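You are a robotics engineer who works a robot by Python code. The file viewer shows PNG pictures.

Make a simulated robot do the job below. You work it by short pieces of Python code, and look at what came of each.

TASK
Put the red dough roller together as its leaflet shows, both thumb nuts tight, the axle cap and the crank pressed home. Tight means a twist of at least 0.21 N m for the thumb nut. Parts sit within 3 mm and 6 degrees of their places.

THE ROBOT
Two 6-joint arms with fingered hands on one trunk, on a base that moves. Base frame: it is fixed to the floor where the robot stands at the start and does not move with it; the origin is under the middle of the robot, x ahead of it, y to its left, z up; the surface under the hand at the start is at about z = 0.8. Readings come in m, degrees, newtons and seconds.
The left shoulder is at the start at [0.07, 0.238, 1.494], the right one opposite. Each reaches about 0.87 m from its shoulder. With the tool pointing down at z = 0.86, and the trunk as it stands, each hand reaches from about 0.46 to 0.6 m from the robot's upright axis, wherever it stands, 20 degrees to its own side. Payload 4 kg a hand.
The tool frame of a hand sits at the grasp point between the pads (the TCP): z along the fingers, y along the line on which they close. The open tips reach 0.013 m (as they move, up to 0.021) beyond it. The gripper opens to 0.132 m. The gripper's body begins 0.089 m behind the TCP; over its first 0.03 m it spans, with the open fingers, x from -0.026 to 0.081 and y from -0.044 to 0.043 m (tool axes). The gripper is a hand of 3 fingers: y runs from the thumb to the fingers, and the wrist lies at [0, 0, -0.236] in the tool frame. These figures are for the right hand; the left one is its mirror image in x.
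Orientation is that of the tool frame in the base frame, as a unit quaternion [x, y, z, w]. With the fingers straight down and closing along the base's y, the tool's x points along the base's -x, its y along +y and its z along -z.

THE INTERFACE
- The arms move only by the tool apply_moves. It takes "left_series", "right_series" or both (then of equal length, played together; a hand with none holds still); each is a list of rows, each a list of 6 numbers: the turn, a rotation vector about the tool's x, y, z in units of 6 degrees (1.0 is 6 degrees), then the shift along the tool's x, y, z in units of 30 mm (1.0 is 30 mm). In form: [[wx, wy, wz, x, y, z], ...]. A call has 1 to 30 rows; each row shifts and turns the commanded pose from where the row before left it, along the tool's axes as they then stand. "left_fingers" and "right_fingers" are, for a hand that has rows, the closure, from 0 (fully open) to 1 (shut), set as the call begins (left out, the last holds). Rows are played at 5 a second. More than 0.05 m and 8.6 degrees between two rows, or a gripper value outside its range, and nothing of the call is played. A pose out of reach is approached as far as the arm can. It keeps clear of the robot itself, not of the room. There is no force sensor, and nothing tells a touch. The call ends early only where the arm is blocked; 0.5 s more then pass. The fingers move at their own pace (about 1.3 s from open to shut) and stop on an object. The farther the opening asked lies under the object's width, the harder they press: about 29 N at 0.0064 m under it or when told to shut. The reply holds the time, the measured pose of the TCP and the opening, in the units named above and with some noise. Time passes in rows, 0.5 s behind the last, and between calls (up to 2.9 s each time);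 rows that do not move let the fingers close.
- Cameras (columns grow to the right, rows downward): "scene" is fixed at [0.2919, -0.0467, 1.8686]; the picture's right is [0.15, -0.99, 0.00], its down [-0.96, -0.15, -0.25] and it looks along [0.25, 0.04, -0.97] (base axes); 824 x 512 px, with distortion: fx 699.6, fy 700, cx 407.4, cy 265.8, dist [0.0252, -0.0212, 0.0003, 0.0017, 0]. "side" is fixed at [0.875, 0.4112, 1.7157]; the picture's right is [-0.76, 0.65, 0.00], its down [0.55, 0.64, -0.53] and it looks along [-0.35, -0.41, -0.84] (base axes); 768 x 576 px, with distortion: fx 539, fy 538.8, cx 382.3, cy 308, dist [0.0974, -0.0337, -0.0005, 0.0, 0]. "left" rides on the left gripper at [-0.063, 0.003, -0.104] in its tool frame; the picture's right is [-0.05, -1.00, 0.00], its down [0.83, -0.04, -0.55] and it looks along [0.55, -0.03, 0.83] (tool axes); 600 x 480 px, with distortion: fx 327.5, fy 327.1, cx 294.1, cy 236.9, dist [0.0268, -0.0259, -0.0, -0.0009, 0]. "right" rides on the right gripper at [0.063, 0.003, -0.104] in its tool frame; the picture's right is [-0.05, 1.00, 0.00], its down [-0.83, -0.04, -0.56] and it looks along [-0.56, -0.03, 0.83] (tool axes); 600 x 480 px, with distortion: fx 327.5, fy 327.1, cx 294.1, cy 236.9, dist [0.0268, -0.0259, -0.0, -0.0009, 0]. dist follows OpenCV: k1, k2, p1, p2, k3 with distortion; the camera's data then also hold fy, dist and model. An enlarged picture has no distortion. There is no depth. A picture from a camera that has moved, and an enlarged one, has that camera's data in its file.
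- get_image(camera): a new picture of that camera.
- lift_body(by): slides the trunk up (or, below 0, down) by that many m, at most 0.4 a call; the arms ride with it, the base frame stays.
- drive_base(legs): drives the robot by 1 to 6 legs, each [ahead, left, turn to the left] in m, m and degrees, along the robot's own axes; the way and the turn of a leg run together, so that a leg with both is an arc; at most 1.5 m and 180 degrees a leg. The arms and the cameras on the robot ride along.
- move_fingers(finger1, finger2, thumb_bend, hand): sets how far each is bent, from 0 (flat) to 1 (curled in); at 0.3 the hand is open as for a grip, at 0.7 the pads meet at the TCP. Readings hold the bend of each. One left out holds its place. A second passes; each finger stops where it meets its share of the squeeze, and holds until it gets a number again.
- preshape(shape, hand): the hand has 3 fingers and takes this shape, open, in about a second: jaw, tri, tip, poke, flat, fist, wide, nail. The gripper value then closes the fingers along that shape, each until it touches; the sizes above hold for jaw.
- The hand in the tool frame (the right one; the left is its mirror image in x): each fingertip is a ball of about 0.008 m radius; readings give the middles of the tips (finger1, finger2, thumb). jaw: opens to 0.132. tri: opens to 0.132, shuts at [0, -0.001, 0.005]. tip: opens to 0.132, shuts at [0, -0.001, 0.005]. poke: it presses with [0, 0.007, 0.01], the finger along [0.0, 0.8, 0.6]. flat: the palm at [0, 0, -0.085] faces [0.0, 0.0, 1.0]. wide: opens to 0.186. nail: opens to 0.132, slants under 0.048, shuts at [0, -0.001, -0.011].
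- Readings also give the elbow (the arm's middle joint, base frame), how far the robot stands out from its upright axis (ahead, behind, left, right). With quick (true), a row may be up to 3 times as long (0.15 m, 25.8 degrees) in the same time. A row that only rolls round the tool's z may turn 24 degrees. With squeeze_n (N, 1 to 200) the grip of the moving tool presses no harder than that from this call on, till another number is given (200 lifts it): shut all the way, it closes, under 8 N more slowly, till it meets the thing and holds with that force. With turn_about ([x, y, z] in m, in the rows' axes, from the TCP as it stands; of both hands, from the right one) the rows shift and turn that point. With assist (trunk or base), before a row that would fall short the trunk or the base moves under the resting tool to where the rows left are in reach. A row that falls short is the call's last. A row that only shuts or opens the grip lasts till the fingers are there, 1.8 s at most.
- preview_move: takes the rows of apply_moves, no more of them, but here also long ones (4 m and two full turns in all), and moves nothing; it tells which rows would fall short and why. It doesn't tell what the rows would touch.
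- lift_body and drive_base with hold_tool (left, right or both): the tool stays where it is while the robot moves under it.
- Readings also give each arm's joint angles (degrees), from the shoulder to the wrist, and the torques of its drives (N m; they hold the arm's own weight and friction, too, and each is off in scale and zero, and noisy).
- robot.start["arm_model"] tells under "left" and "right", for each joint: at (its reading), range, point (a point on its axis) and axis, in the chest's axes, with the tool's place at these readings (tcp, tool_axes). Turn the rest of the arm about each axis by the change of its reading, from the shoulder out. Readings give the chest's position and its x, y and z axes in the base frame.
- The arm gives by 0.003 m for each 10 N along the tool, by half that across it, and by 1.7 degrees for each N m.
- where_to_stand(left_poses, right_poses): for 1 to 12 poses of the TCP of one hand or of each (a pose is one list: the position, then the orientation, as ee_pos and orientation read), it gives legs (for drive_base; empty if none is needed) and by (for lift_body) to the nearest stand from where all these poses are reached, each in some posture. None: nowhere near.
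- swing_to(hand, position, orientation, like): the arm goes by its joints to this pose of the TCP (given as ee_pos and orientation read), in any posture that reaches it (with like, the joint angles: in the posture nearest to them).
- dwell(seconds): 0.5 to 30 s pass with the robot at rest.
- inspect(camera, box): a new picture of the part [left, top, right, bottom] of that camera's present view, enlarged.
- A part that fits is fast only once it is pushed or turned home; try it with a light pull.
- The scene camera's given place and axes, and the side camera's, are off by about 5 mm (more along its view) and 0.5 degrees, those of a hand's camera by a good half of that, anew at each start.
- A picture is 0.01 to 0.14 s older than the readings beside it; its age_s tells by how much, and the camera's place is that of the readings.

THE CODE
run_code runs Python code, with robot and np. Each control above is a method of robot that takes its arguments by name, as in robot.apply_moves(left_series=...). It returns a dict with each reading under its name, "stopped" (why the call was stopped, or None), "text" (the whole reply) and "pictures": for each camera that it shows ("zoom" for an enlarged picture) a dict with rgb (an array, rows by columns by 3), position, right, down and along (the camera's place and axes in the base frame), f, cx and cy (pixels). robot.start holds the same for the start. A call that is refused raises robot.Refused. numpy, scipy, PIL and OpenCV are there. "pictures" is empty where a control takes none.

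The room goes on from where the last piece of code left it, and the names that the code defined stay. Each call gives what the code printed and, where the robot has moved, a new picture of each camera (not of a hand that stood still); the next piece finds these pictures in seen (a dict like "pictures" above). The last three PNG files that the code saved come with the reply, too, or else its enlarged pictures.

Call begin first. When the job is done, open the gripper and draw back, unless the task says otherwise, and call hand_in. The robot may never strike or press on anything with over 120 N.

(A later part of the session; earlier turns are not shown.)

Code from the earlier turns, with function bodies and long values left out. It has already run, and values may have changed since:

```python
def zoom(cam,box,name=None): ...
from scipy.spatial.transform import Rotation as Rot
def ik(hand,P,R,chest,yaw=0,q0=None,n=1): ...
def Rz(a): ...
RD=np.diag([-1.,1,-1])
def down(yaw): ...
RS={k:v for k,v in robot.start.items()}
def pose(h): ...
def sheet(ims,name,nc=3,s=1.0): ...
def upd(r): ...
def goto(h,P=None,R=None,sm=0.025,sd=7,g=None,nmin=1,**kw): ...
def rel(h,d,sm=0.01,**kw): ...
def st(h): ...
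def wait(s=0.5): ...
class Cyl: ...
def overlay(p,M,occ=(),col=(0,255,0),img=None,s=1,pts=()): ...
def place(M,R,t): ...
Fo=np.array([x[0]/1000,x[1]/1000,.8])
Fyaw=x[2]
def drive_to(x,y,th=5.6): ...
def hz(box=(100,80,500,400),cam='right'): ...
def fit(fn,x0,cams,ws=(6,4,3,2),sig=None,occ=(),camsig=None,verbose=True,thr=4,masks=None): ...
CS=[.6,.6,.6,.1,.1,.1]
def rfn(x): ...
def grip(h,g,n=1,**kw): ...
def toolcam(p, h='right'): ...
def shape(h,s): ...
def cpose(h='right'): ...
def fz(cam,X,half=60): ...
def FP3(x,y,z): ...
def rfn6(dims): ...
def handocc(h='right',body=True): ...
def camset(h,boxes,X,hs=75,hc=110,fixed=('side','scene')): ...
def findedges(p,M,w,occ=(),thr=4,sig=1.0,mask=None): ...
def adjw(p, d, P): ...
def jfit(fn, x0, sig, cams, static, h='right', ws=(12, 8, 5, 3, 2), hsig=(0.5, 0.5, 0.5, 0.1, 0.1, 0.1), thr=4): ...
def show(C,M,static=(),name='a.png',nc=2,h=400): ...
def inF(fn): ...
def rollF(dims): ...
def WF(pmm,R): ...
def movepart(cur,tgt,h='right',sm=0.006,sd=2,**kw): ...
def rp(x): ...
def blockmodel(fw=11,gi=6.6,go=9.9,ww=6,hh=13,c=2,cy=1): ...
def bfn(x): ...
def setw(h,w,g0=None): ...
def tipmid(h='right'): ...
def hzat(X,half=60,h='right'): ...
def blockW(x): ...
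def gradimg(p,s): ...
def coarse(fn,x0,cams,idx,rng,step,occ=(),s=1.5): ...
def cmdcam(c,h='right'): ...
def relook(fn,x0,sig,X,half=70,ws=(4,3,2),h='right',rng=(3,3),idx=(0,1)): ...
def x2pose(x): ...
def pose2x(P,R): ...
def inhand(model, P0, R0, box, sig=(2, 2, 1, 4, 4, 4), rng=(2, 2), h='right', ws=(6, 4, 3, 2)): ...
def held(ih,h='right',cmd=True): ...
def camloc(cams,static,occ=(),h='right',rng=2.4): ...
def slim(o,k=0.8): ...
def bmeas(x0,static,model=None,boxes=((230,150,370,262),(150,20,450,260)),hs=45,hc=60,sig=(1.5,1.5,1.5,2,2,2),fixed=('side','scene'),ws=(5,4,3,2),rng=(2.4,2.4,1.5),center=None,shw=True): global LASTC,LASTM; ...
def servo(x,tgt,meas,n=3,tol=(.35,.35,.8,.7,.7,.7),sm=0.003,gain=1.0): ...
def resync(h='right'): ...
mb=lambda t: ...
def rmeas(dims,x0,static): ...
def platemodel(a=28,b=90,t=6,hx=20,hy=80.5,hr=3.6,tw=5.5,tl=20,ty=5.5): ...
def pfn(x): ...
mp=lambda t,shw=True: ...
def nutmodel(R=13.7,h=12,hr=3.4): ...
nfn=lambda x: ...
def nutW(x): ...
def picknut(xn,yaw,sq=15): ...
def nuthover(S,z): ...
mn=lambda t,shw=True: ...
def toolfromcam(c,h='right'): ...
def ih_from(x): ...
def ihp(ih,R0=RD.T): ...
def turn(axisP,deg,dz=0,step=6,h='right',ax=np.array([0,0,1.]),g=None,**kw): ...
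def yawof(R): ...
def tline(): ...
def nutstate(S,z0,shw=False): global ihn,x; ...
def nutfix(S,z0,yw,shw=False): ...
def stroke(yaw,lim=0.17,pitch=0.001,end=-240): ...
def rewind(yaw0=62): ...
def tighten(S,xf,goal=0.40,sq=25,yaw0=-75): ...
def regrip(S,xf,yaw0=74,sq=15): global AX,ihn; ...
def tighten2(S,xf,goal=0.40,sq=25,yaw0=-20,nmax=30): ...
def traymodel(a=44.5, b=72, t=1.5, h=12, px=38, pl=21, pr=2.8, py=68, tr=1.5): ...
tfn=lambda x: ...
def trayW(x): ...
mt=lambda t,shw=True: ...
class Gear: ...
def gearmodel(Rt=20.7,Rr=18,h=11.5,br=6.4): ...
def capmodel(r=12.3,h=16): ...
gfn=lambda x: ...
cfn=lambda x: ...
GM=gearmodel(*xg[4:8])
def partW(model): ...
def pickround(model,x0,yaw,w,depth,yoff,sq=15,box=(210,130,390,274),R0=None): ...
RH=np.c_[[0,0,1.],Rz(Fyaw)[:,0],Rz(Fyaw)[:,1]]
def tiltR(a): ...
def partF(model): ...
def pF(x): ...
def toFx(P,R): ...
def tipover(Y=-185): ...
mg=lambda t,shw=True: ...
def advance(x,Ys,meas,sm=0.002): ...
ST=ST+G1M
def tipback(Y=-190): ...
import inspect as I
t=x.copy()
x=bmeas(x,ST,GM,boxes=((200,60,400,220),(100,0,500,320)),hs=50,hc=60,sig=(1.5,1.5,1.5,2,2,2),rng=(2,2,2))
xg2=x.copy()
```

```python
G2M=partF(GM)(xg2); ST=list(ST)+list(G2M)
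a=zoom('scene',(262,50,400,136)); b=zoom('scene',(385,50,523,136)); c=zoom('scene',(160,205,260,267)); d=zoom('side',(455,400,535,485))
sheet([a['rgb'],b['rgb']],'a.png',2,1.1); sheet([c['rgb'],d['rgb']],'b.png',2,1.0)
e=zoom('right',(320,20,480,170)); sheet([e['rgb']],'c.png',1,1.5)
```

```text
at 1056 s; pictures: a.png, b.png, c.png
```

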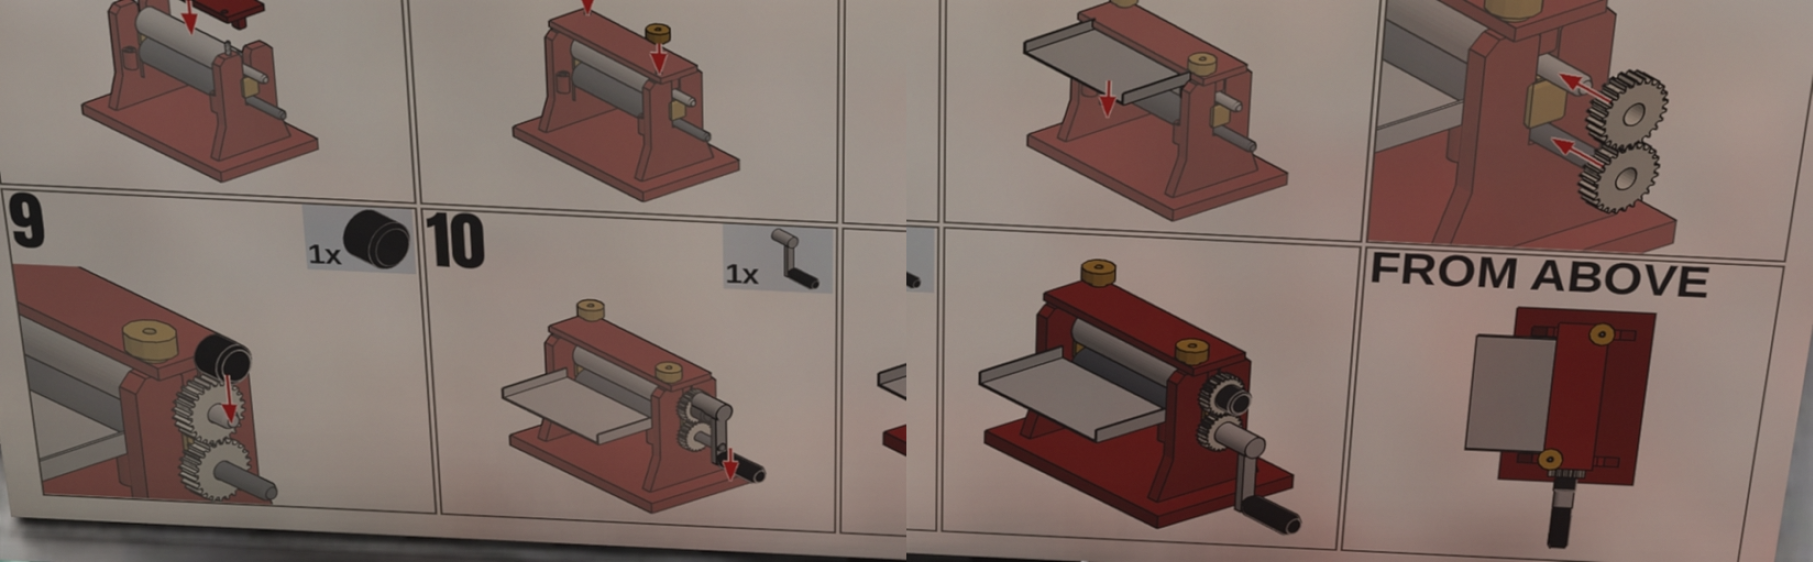

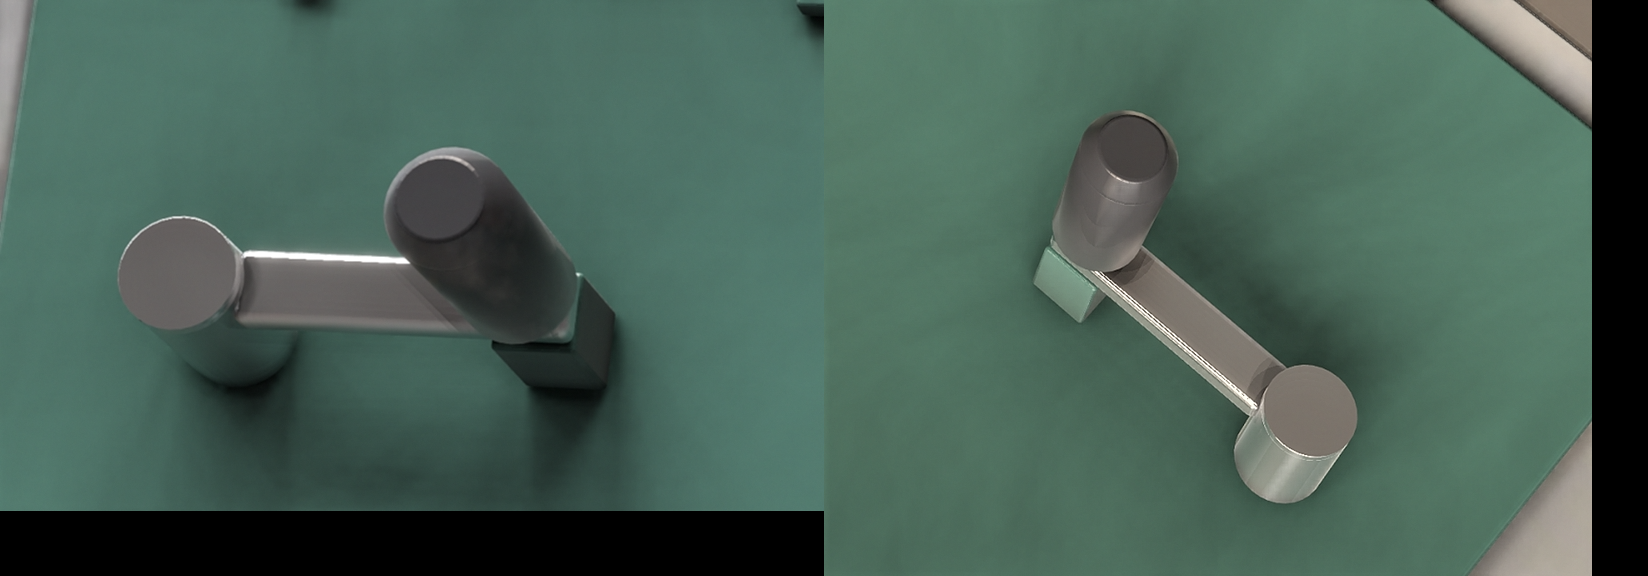

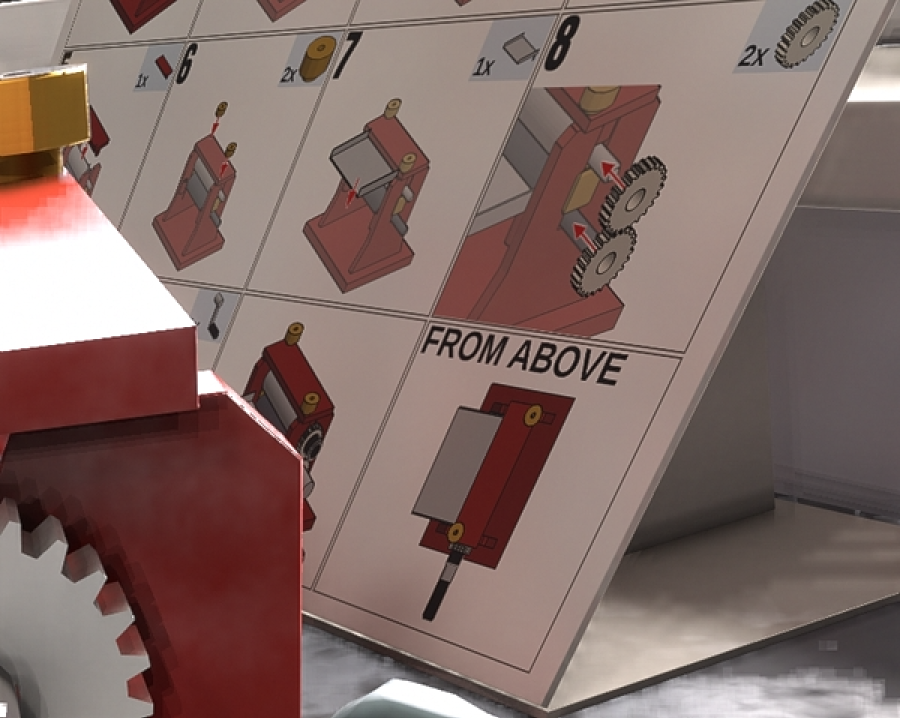

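```python
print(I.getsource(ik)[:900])
print('Fo',Fo,Fyaw, 'RH',RH.round(2))
def Rleft(tilt,yawoff):
    # tool z toward -Y_f, tilted down by tilt, yawed toward +X_f by yawoff; camera (tool -x for left) up
    z=Rz(Fyaw+yawoff)@np.array([0,-np.cos(np.radians(tilt)),-np.sin(np.radians(tilt))])
    up=np.array([0,0,1.])-z*z[2];up/=np.linalg.norm(up);xx=-up
    return np.c_[xx,np.cross(z,xx),z]
for bx,by,bt in [(0.06,-0.27,5.6),(0.15,-0.27,5.6),(0.15,-0.22,5.6),(0.13,-0.2,-5)]:
  for cz in (1.35,1.27):
    ch=np.array([bx,by,cz])
    qr=ik('right',FP3(0,-125,122),RH,ch,bt,[0.6,15,0,71.6,112,-70.8,-14.3]);qr2=ik('right',FP3(0,-190,82),RH,ch,bt,[0.6,15,0,71.6,112,-70.8,-14.3])
    print((bx,by,bt,cz),'R',qr,qr2)
    for tilt,yo in [(0,0),(20,0),(35,0),(20,20),(35,20)]:
        print('    ',tilt,yo,ik('left',FP3(0,92,100),Rleft(tilt,yo),ch,bt,[30,15,0,50,-112,-80,14.3]))
```

```text
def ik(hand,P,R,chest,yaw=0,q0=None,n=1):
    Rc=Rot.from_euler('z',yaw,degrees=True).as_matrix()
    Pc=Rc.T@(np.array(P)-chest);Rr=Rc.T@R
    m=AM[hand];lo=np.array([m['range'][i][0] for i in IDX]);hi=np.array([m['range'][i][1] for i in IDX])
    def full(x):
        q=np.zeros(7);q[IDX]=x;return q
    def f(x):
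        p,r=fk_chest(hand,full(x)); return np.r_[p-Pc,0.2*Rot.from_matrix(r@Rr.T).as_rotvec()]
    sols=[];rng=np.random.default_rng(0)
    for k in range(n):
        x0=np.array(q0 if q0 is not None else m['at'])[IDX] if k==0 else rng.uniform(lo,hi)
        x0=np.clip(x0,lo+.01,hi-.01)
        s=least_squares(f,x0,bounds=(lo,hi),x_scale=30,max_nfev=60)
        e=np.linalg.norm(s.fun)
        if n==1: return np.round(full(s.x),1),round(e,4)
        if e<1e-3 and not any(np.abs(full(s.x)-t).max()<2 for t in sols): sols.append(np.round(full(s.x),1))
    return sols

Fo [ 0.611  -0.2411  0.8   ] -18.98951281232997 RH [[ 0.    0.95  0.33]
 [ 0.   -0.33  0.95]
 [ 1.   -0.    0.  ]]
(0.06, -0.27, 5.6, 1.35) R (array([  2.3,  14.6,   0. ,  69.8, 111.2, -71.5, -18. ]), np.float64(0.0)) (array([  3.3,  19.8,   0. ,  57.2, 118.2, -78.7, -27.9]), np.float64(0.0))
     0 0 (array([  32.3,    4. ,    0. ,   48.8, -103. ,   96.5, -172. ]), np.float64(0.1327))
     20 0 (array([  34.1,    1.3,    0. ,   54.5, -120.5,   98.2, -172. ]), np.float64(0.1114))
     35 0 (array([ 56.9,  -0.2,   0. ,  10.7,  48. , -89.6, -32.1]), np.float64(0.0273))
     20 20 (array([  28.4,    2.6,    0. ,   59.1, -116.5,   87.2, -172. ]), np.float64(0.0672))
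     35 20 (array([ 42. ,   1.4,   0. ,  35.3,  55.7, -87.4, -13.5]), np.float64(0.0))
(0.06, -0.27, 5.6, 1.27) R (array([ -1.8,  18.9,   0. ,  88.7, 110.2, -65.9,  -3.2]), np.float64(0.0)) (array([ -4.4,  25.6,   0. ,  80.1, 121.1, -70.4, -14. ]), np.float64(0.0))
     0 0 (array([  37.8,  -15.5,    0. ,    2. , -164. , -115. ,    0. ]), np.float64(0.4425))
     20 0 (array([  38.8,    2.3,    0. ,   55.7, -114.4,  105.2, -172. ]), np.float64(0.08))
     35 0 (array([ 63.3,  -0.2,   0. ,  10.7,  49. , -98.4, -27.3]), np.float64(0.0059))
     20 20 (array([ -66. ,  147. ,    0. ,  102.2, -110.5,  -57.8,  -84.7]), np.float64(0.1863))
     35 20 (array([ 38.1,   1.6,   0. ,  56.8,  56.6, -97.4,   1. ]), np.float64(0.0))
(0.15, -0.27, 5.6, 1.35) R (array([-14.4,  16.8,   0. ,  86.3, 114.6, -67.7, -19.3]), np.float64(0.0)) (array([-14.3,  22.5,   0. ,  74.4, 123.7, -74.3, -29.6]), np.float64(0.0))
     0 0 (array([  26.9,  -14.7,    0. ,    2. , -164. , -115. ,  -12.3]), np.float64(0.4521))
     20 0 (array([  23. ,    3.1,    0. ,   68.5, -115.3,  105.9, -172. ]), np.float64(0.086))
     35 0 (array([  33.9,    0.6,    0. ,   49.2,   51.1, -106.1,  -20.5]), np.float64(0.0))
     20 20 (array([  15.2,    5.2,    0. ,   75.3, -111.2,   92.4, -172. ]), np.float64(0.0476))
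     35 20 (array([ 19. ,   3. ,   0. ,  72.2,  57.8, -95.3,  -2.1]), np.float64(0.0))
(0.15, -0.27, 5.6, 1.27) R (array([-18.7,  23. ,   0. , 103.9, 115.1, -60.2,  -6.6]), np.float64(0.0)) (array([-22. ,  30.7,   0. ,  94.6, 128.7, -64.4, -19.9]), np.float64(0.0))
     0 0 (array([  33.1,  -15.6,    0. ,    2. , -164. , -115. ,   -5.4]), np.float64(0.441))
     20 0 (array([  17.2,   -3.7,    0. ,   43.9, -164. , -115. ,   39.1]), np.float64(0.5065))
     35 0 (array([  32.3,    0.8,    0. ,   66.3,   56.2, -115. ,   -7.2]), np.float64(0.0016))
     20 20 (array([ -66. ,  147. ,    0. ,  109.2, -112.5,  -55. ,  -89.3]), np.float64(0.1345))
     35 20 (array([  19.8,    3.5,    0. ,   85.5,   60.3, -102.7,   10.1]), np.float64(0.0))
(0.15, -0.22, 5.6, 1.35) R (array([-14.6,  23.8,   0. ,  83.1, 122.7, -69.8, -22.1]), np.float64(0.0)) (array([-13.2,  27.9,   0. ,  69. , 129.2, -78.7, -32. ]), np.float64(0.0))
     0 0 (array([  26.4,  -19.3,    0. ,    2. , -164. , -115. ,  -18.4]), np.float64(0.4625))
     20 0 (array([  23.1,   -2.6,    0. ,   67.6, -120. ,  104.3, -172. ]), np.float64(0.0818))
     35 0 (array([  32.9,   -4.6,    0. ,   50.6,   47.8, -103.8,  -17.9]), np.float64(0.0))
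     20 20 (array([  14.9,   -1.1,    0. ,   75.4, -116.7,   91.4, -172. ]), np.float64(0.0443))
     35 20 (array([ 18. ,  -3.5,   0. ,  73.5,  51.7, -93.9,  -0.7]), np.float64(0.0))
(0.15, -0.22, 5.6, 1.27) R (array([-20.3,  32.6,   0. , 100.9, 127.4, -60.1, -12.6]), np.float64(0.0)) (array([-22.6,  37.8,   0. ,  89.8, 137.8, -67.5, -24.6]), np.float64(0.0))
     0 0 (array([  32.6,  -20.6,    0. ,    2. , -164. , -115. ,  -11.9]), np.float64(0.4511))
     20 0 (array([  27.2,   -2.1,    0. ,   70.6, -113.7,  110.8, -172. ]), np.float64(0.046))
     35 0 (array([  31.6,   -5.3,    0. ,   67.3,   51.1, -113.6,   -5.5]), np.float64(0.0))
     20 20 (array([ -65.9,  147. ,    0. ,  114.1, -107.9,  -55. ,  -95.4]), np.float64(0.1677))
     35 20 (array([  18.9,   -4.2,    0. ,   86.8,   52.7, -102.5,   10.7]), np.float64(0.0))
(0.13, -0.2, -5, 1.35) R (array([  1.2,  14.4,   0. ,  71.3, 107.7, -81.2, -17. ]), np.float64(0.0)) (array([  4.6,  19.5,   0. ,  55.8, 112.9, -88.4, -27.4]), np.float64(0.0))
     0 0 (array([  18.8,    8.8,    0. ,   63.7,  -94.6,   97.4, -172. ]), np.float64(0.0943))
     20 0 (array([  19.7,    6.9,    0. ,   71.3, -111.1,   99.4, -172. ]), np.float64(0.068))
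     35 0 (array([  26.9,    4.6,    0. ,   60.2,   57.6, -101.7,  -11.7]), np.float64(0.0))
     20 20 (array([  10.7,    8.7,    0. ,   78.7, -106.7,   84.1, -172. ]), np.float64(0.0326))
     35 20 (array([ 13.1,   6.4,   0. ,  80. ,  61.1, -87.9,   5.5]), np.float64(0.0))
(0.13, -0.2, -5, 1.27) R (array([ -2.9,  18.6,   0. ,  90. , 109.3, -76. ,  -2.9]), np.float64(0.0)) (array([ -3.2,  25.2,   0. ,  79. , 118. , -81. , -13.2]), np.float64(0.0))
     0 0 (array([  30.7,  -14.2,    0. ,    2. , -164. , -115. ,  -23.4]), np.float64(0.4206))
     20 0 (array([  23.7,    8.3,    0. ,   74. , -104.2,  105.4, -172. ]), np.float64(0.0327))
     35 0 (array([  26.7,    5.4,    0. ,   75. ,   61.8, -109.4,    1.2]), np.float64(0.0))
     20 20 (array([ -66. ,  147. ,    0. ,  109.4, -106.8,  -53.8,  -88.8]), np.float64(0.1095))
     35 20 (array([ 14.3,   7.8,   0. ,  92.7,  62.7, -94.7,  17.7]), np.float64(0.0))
at 1056 s; pictures: none, as the robot has not moved
```

```python
tipback(); st('right')
goto('right',[0.52,-0.49,1.03],down(-60),sm=0.02); goto('right',[0.52,-0.47,1.03],down(-5),sm=0.02)
drive_to(0.06,0.28); wait(); resync(); st('right')
x0=np.array([538.2232,62.5864,821.9453,0,0,0])
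goto('right',x0[:3]/1000+[0,0,0.07],down(3),sm=0.015); wait(); st('right'); print(RS['right_shape'])
a=hz(hzat(x0[:3]/1000,60)); sheet([a['rgb']],'a.png',1,1.2)
```

```text
chest [0.0611, -0.2722, 1.4851]
right P [ 0.5459 -0.43    1.0305] eul [-108.7   -0.3   -0.1] dev [0.  0.3 0.5] [-0.29  0.21  0.28] w 0.0527 q [11.9, -6.8, 0.0, 99.5, -7.4, -111.7, 22.9] tq [7.89, -1.43, -0.07, 3.52, 0.08, 0.18, -0.05]
base [0.0623, 0.2786, 5.6]
right P [0.5208 0.0812 1.0313] eul [-4.6  0.1 -0. ] dev [-1.5 -0.6  0.6] [0. 0. 0.] w 0.0527 q [6.8, 0.7, 0.0, 106.3, 0.7, -113.3, -79.5] tq [6.71, 1.2, 0.17, 3.64, 0.06, 0.11, -0.1]
right P [0.5375 0.062  0.8917] eul [ 2.9  0.2 -0.2] dev [-0.7 -0.6 -0.2] [-0.24  0.22 -0.14] w 0.0527 q [7.1, 3.4, 0.0, 80.4, 3.3, -87.7, -87.9] tq [6.05, 1.53, 0.55, 4.05, 0.12, 0.06, 0.02]
jaw
at 1078 s; pictures: scene, right, left, side, a.png
```

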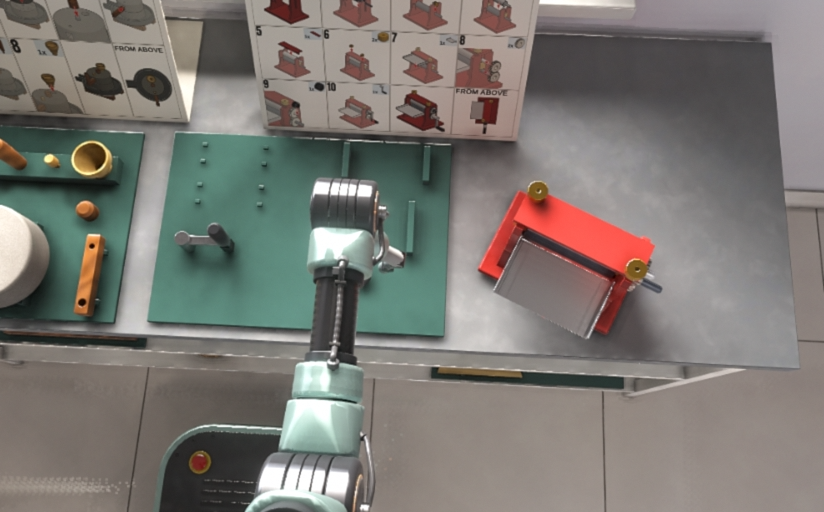

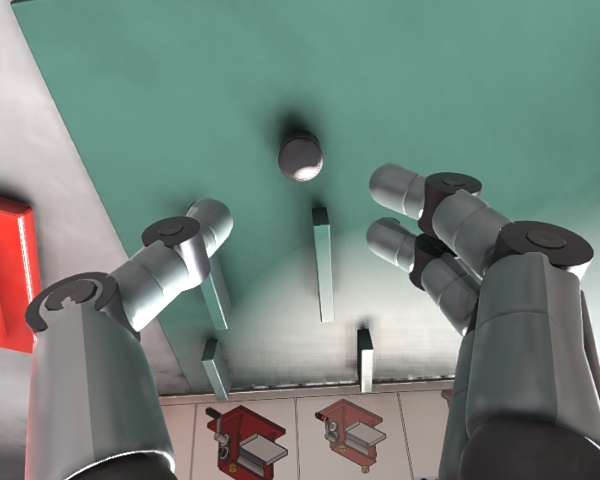

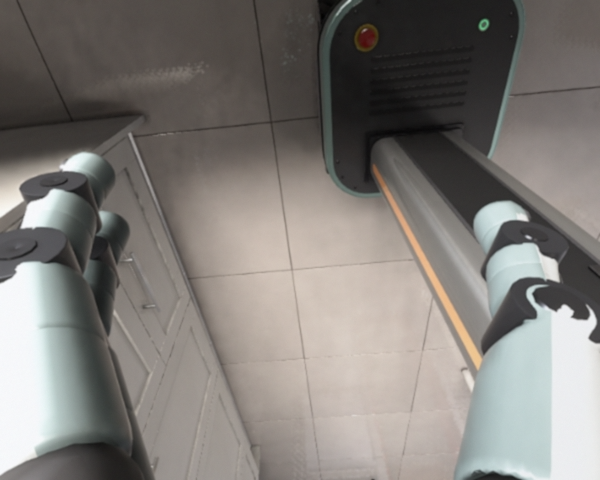

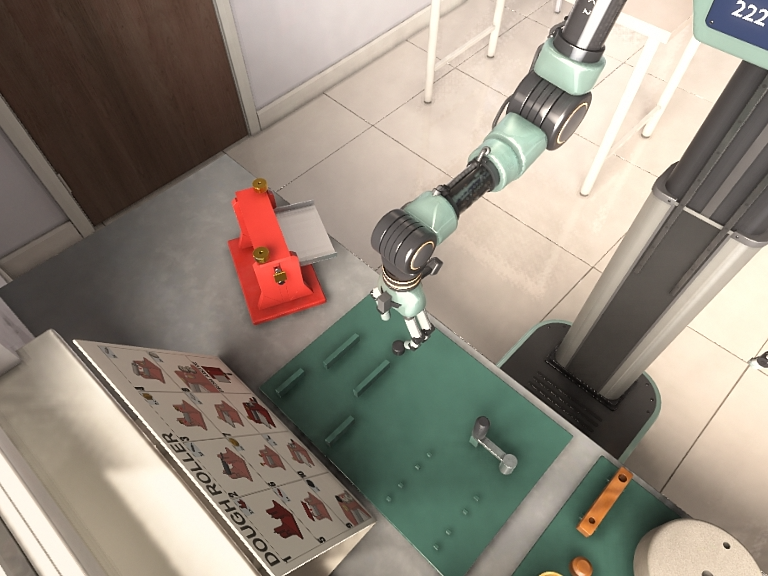

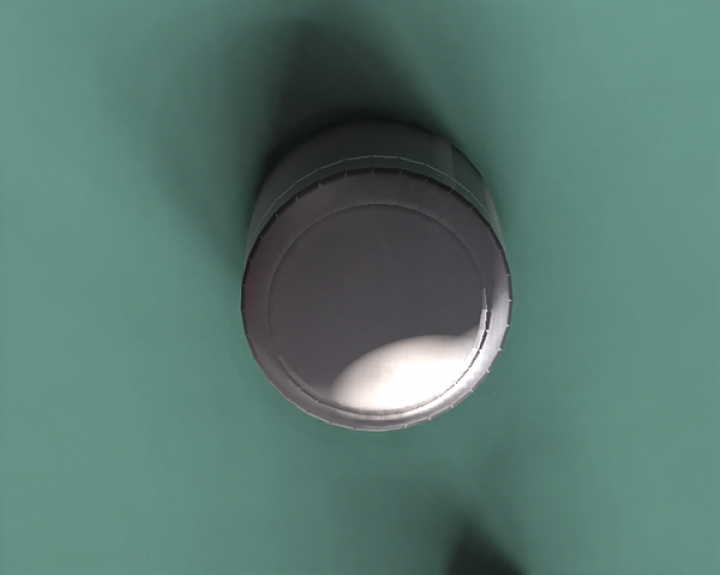

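```python
def capm(p): # r, h, r_in, dz_in
    return [Cyl([0,0,0],[0,0,-p[1]/1000],p[0]/1000,nr=36,ns=8),Cyl([0,0,p[3]/1000],[0,0,0],p[2]/1000,rims=(0,),sil=False,nr=30)]
X=x0[:3]/1000
cams=[cmdcam(hz(hzat(X,50)),'right'),fz('side',X,25)]
goto('right',X+[0.03,0,0.05],down(3),sm=0.015); wait(); cams.append(cmdcam(hz(hzat(X,60)),'right'))
goto('right',X+[-0.02,0,0.04],down(3),sm=0.015); wait(); cams.append(cmdcam(hz(hzat(X,70)),'right'))
fn=lambda x: place(capm(x[3:7]),np.eye(3),x[:3]/1000)
x,M,C=fit(fn,[538.2,62.6,821.9,12.24,16.3,9.9,0.8],cams,ws=(10,8,6,4,3,2),sig=[1,1,1,.5,1,1,1],camsig=CS);print(x.round(2))
sheet([overlay(c,M) for c in C],'a.png',2,0.9)
```

```text
n [47, 71, 42, 57] med [0.36, 0.32, 0.46, 0.56]
[538.17  62.8  821.98  12.24  16.26  10.79   0.52]
at 1082 s; pictures: scene, right, side, a.png
```

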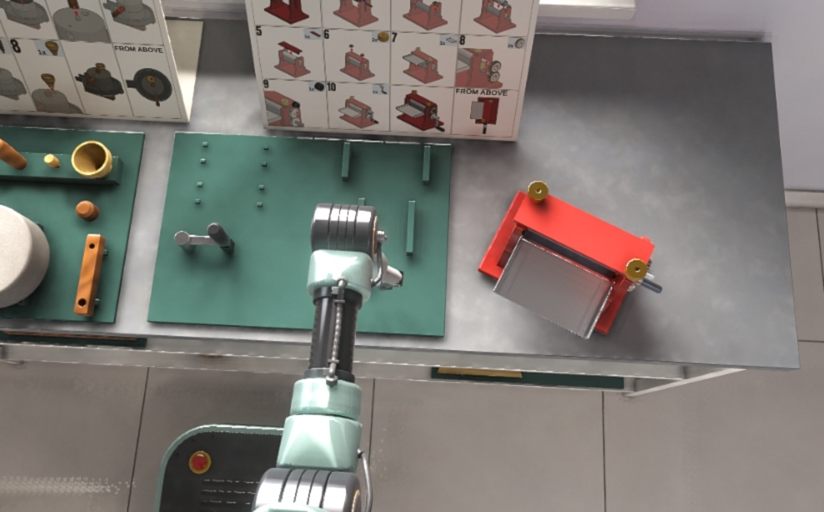

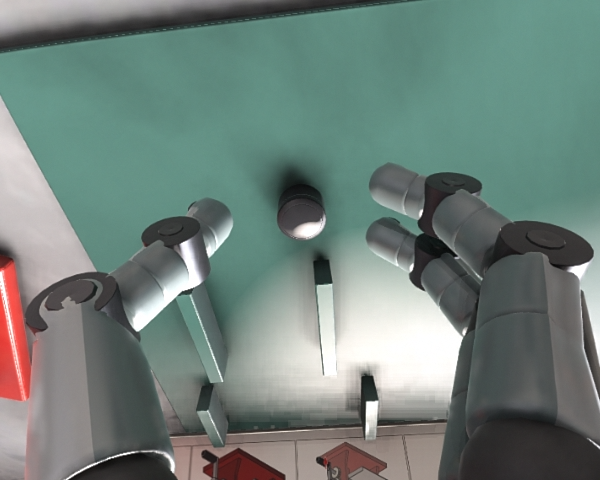

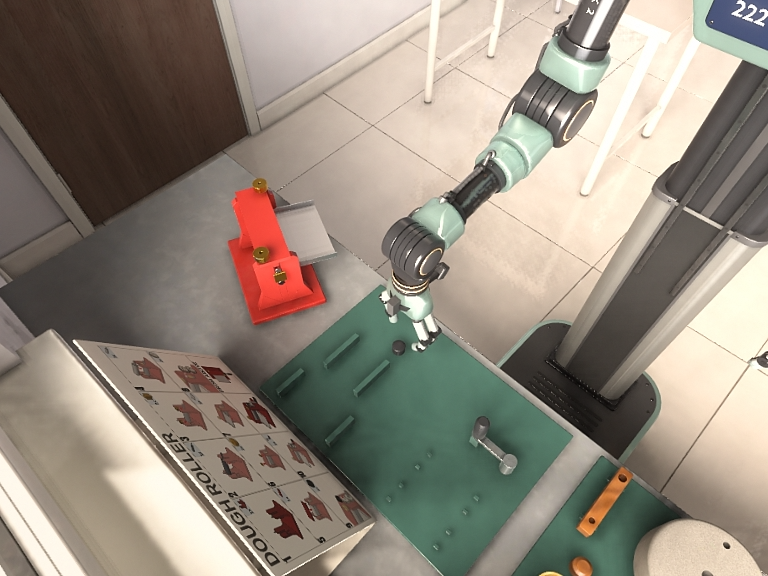

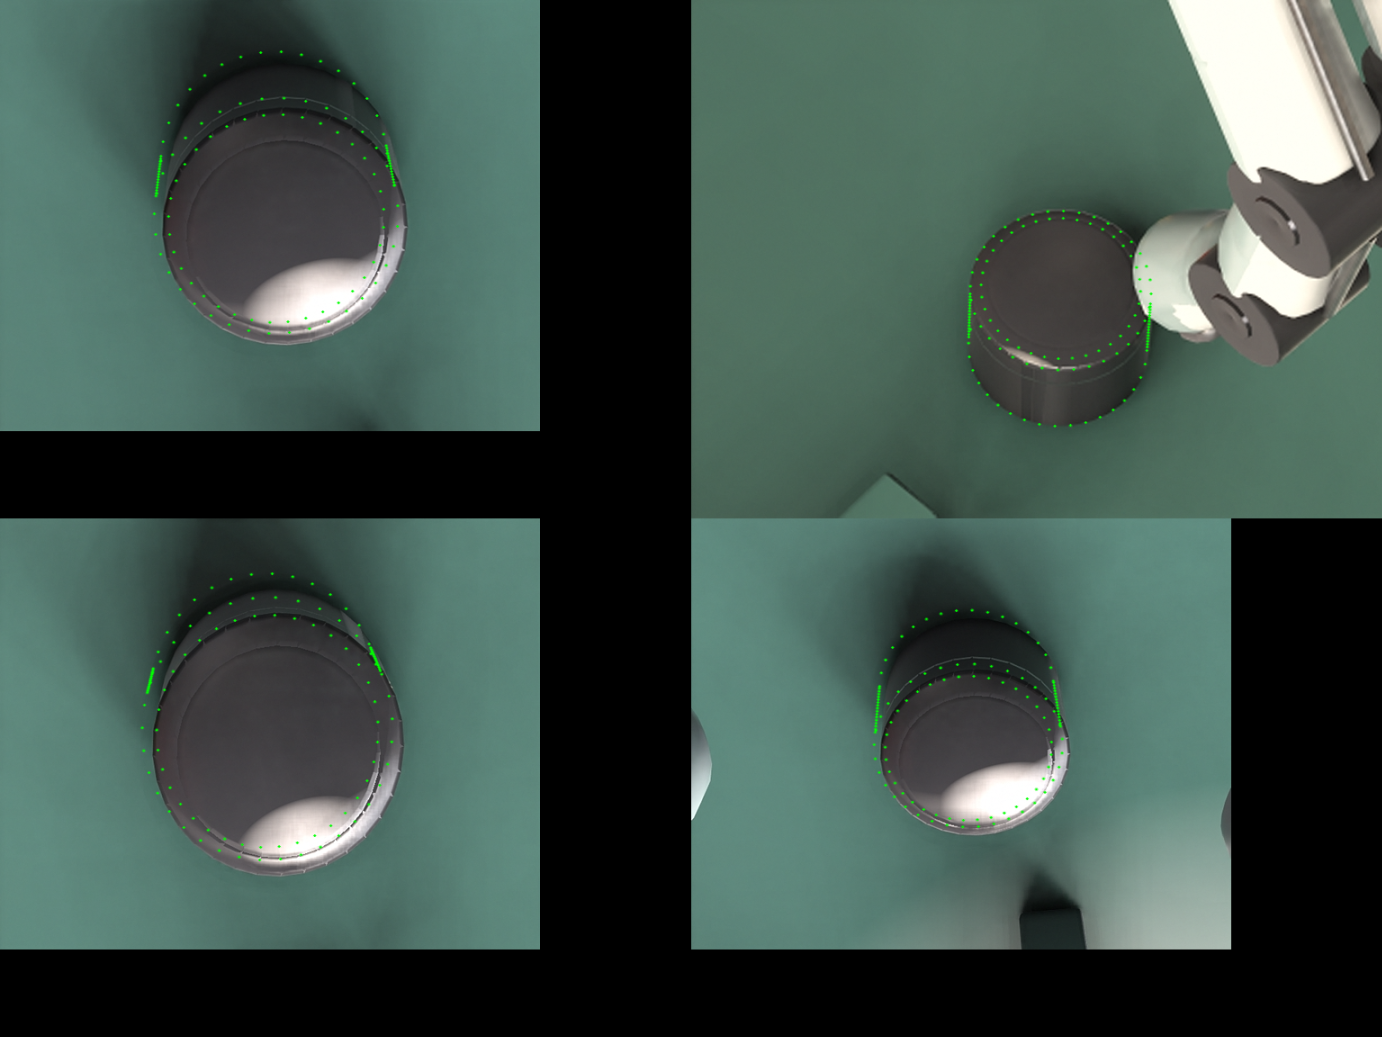

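```python
hc=[cams[0],cams[2],cams[3]]
x1=coarse(fn,[538.2,62.6,821.9,12.24,16.3,9.9,0.8],hc,(0,1),(3,3),(.1,.1));print(x1)
x,M,C=fit(fn,x1,hc,ws=(6,4,3,2),sig=[1,1,.3,.3,.5,1,1],camsig=CS);print(x.round(2))
sheet([overlay(c,M) for c in C],'a.png',3,0.9)
```

```text
[539.8   63.7  821.9   12.24  16.3    9.9    0.8 ]
n [86, 93, 87] med [0.32, 0.41, 0.36]
[539.76  63.82 821.86  12.31  16.31   9.93   1.81]
at 1082 s; pictures: a.png
```

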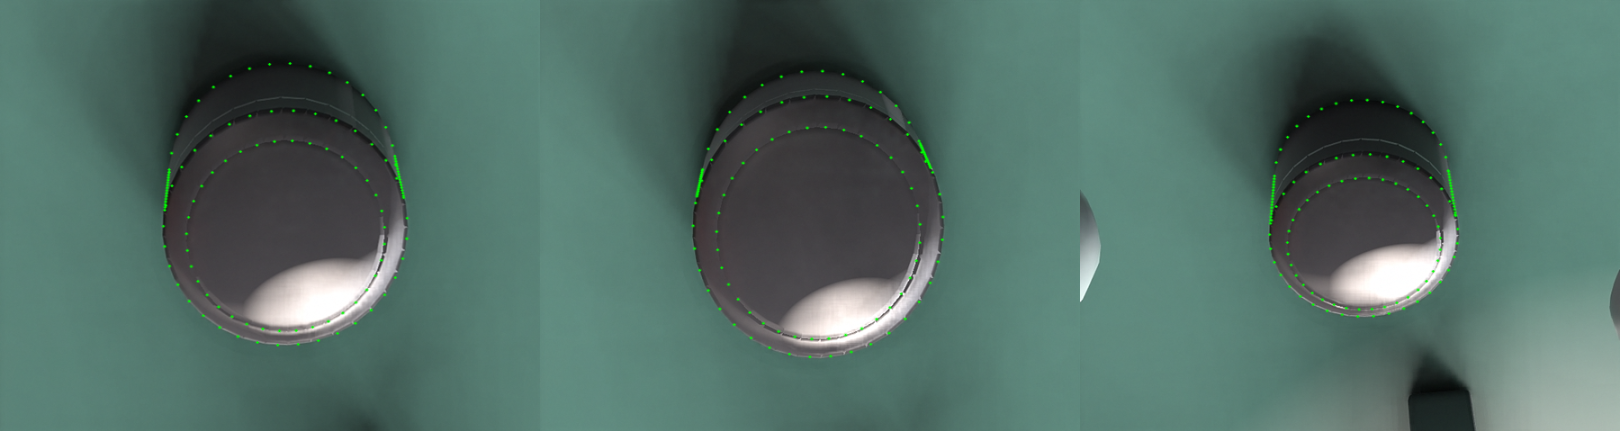

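```python
CM=capm([12.28,16.3,9.93,1.8]); x0=np.r_[x[:3],0,0,0]
CB=(235,150,365,254)
ih=pickround(CM,x0,3,0.032,0.0040,0.002,sq=20,box=CB); print(ihp(ih))
```

```text
g 0.758 w 0.0319 [[0.0121, 0.024, 0.0052], [-0.0127, 0.0248, 0.0051], [0.0001, -0.0245, 0.0043]]
right P [0.5372 0.0626 0.8414] eul [ 3.  -0.1 -0. ] dev [-2.   0.8 -1.2] [ 0.   -0.11 -0.02] w 0.0319 q [9.3, 2.7, 0.0, 68.4, 2.8, -77.6, -88.4] tq [6.55, 1.96, 0.39, 3.65, 0.09, 0.13, -0.02]
n [91] med [0.45]
[-0.5316 -2.6871  0.0915 -0.      0.0002  0.    ]
right P [0.5369 0.0602 0.8216] eul [ 3.  -0.1 -0. ] dev [-1.7  1.  -1.7] [ 0.   -0.11 -0.02] w 0.032 q [10.7, 2.9, 0.0, 63.0, 3.0, -73.5, -88.7] tq [6.5, 2.49, 0.36, 3.24, 0.08, 0.03, -0.03]
g 1.0 w 0.0169 tips [[0.0122, 0.0138, 0.0056], [-0.0118, 0.0142, 0.0051], [-0.0002, -0.0175, 0.0031]] bend [0.66, 0.66, 0.64]
right P [0.5378 0.0602 0.853 ] eul [ 3.  -0.1 -0. ] dev [-0.8  1.  -0.3] [ 0.   -0.11 -0.02] w 0.0169 q [8.7, 3.1, 0.0, 71.2, 3.1, -79.7, -88.4] tq [7.55, 1.21, 0.25, 3.64, 0.07, 0.09, -0.06]
[[0.0122, 0.0138, 0.0056], [-0.0118, 0.0142, 0.0051], [-0.0002, -0.0175, 0.0031]]
n [39] med [0.34]
in hand [-0.1318  1.1141  0.2802  1.8418  0.4151  0.0126]
[-0.13  1.11  0.28  1.85  0.37  3.01]
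at 1093 s; pictures: scene, right, side, a.png
```

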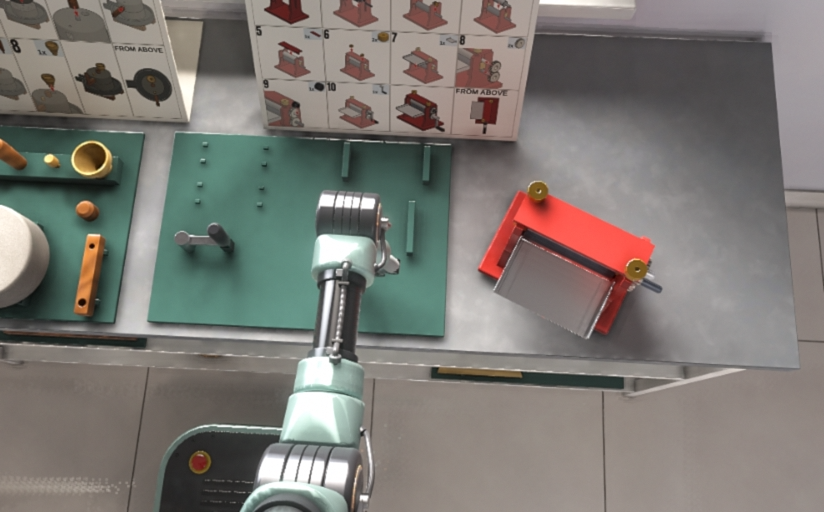

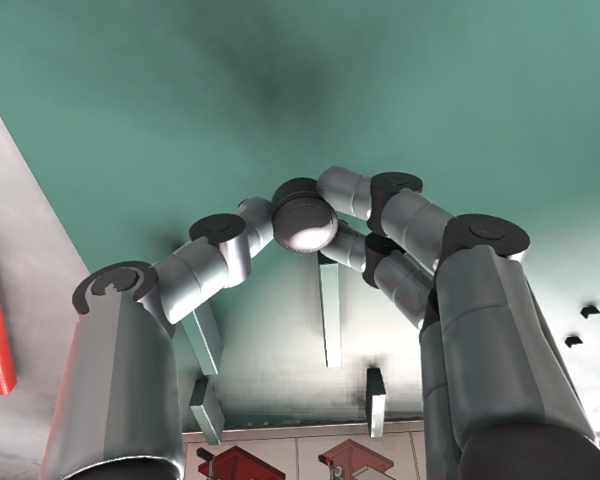

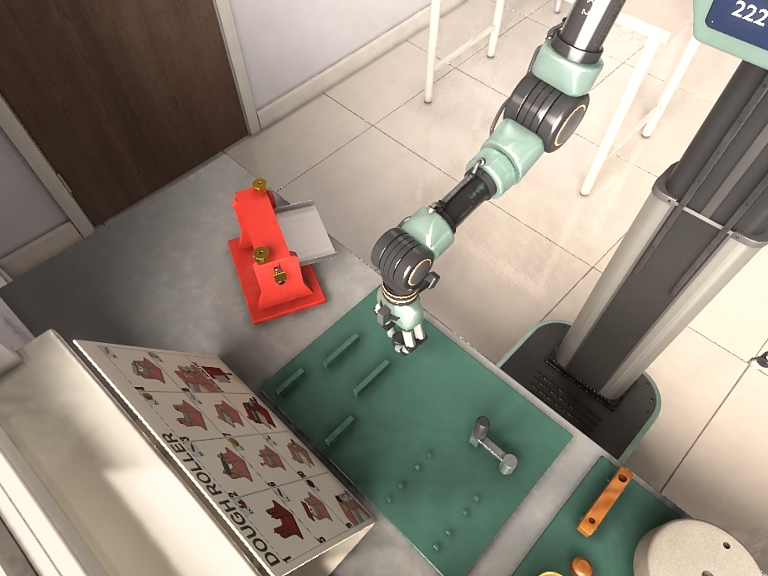

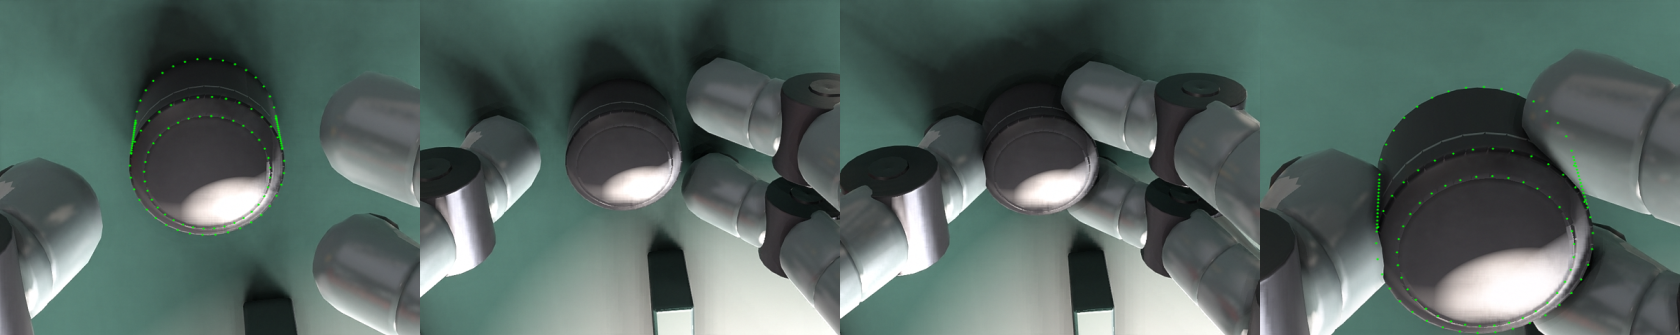

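```python
goto('right',[0.538,0.061,0.95],None,sm=0.012); wait()
CB=(240,160,370,264)
c=toolcam(zoom('right',CB),'right');P,R=pose('right');c['occ']=place(slim(handocc('right',False)),R.T,-R.T@P)
R0=RD.T
fn=lambda x: place(CM,Rot.from_rotvec(np.radians([x[3],x[4],0])).as_matrix()@R0,x[:3]/1000)
x=coarse(fn,[0,1.5,0.3,0,0],[c],(0,1,3,4),(1.5,1.5,8,6),(.15,.15,1,1));print(x)
x,M,C=fit(fn,x,[c],ws=(6,4,3,2),sig=(2,2,2,6,6));print(x)
s=fz('side',P,30)
sheet([overlay(C[0],M),c['rgb'],s['rgb']],'a.png',3,0.9)
```

```text
[-0.45  1.2   0.3   3.    1.  ]
n [63] med [0.26]
[-0.5545  1.2699  0.5485  2.8913  1.225 ]
at 1096 s; pictures: scene, right, side
```

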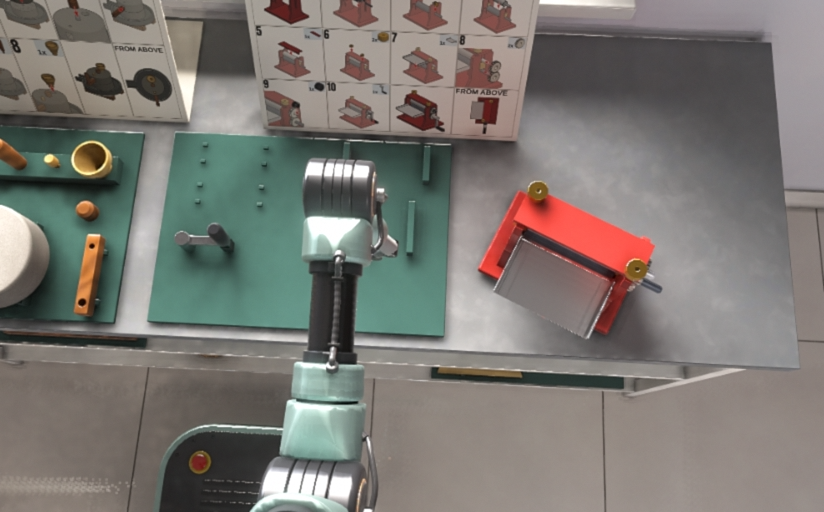

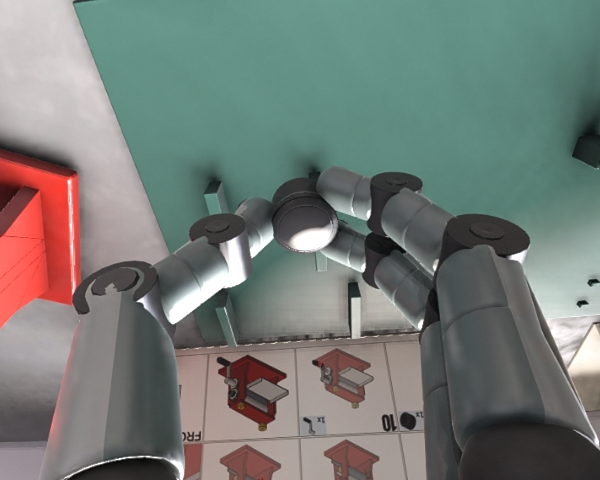

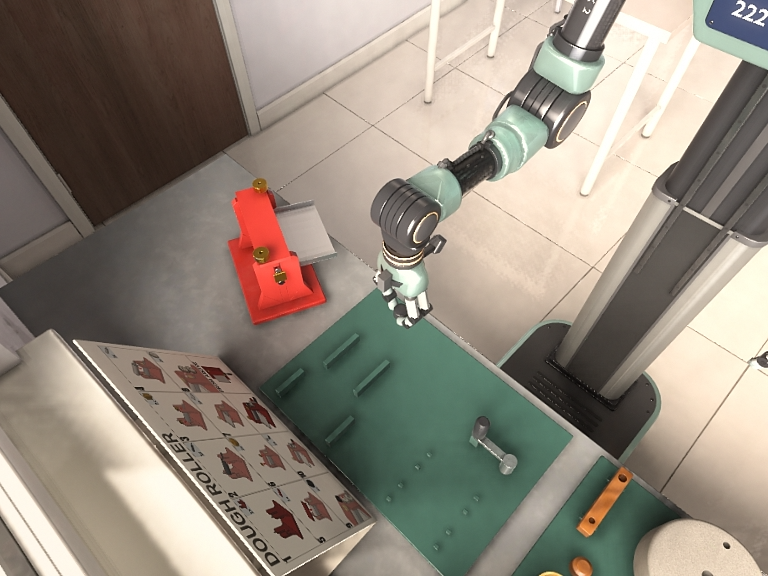

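```python
ih=(x[:3]/1000,Rot.from_rotvec(np.radians([x[3],x[4],0])).as_matrix()@R0)
sheet([overlay(C[0],M),c['rgb'],s['rgb']],'b.png',3,0.9)
```

```text
at 1096 s; pictures: none, as the robot has not moved
```

View /workdir/runs/start0/b.png

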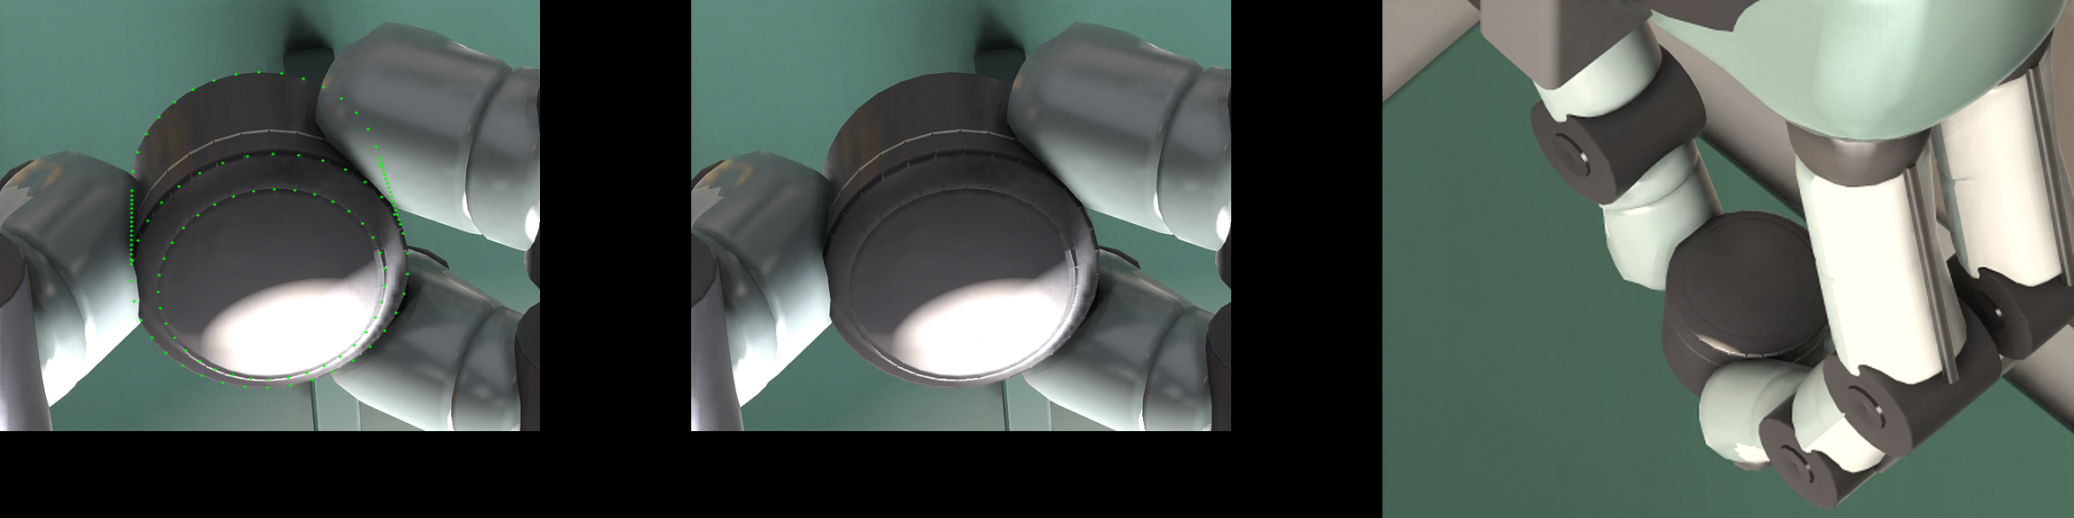

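```python
goto('right',[0.52,0.06,1.03],down(-40),sm=0.012); goto('right',[0.52,0.06,1.03],down(-109),sm=0.012)
drive_to(0.06,-0.27); wait(); resync(); st('right')
tipover()
r=upd(robot.drive_base(legs=[[0.075,0,0]],hold_tool='right')); print(RS['robot x, y, heading'],r['stopped']); wait(); resync(); st('right'); resync('left')
t=toFx(*held(ih)); print(t.round(2))
def setyaw(ih):
    t=toFx(*held(ih)); return (ih[0],ih[1]@Rz(-t[3]))
ih=setyaw(ih); t=toFx(*held(ih)); print(t.round(2))
t[:3]=[0.15,-150,121.8]; t[4:]=0
movepart(held(ih),pF(t),sm=0.008); wait(); st('right')
mc=lambda t,shw=True: bmeas(t,ST,CM,boxes=(CB,(100,0,500,320)),hs=45,hc=50,sig=(1.5,1.5,1.5,.01,2,2),shw=shw,rng=(3,2,3))
x=mc(t)
```

```text
base [0.0531, -0.2665, 5.8]
right P [ 0.5173 -0.4837  1.0285] eul [-109.     0.2   -0.1] dev [ 0.2  0.8 -0.4] [0. 0. 0.] w 0.0174 q [5.7, 5.5, 0.0, 107.1, 6.2, -112.6, 26.5] tq [6.22, 2.54, 0.15, 3.71, 0.11, 0.1, -0.01]
chest [0.0573, -0.2692, 1.3521]
[0.1338, -0.2591, 5.9] None
right P [ 0.5508 -0.4169  0.9403] eul [-81.   89.6  27.9] dev [-0.8  0.5  0.2] [0. 0. 0.] w 0.0161 q [-17.0, 28.2, 0.0, 86.7, 126.5, -68.5, -21.6] tq [2.16, 7.43, 0.51, 3.29, 0.8, -0.16, -0.06]
[   2.47 -185.41  139.55    0.14    0.9    -2.99]
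[   2.47 -185.41  139.55    0.      0.9    -3.  ]
right P [ 0.5591 -0.3833  0.9239] eul [-103.5   88.8    8. ] dev [-1.8 -0.3  1.5] [ 0.02 -0.01  0.39] w 0.0162 q [-16.0, 21.6, 0.0, 86.4, 119.9, -65.4, -21.0] tq [1.94, 6.62, 0.6, 3.91, 0.81, -0.12, -0.05]
camloc [-0.7  -2.09 -2.17 -0.06 -0.13  0.05] [34, 578]
n [38, 42, 19, 52] med [0.37, 0.21, 0.11, 0.28] cam [-0.   -0.02 -0.02 -0.   -0.01  0.  ] sd [0.06 0.05 0.07 0.01 0.28 0.32]
part [   0.34 -153.17  119.86    0.     -2.09    0.55]
at 1123 s; pictures: scene, right, left, side, a.png
```

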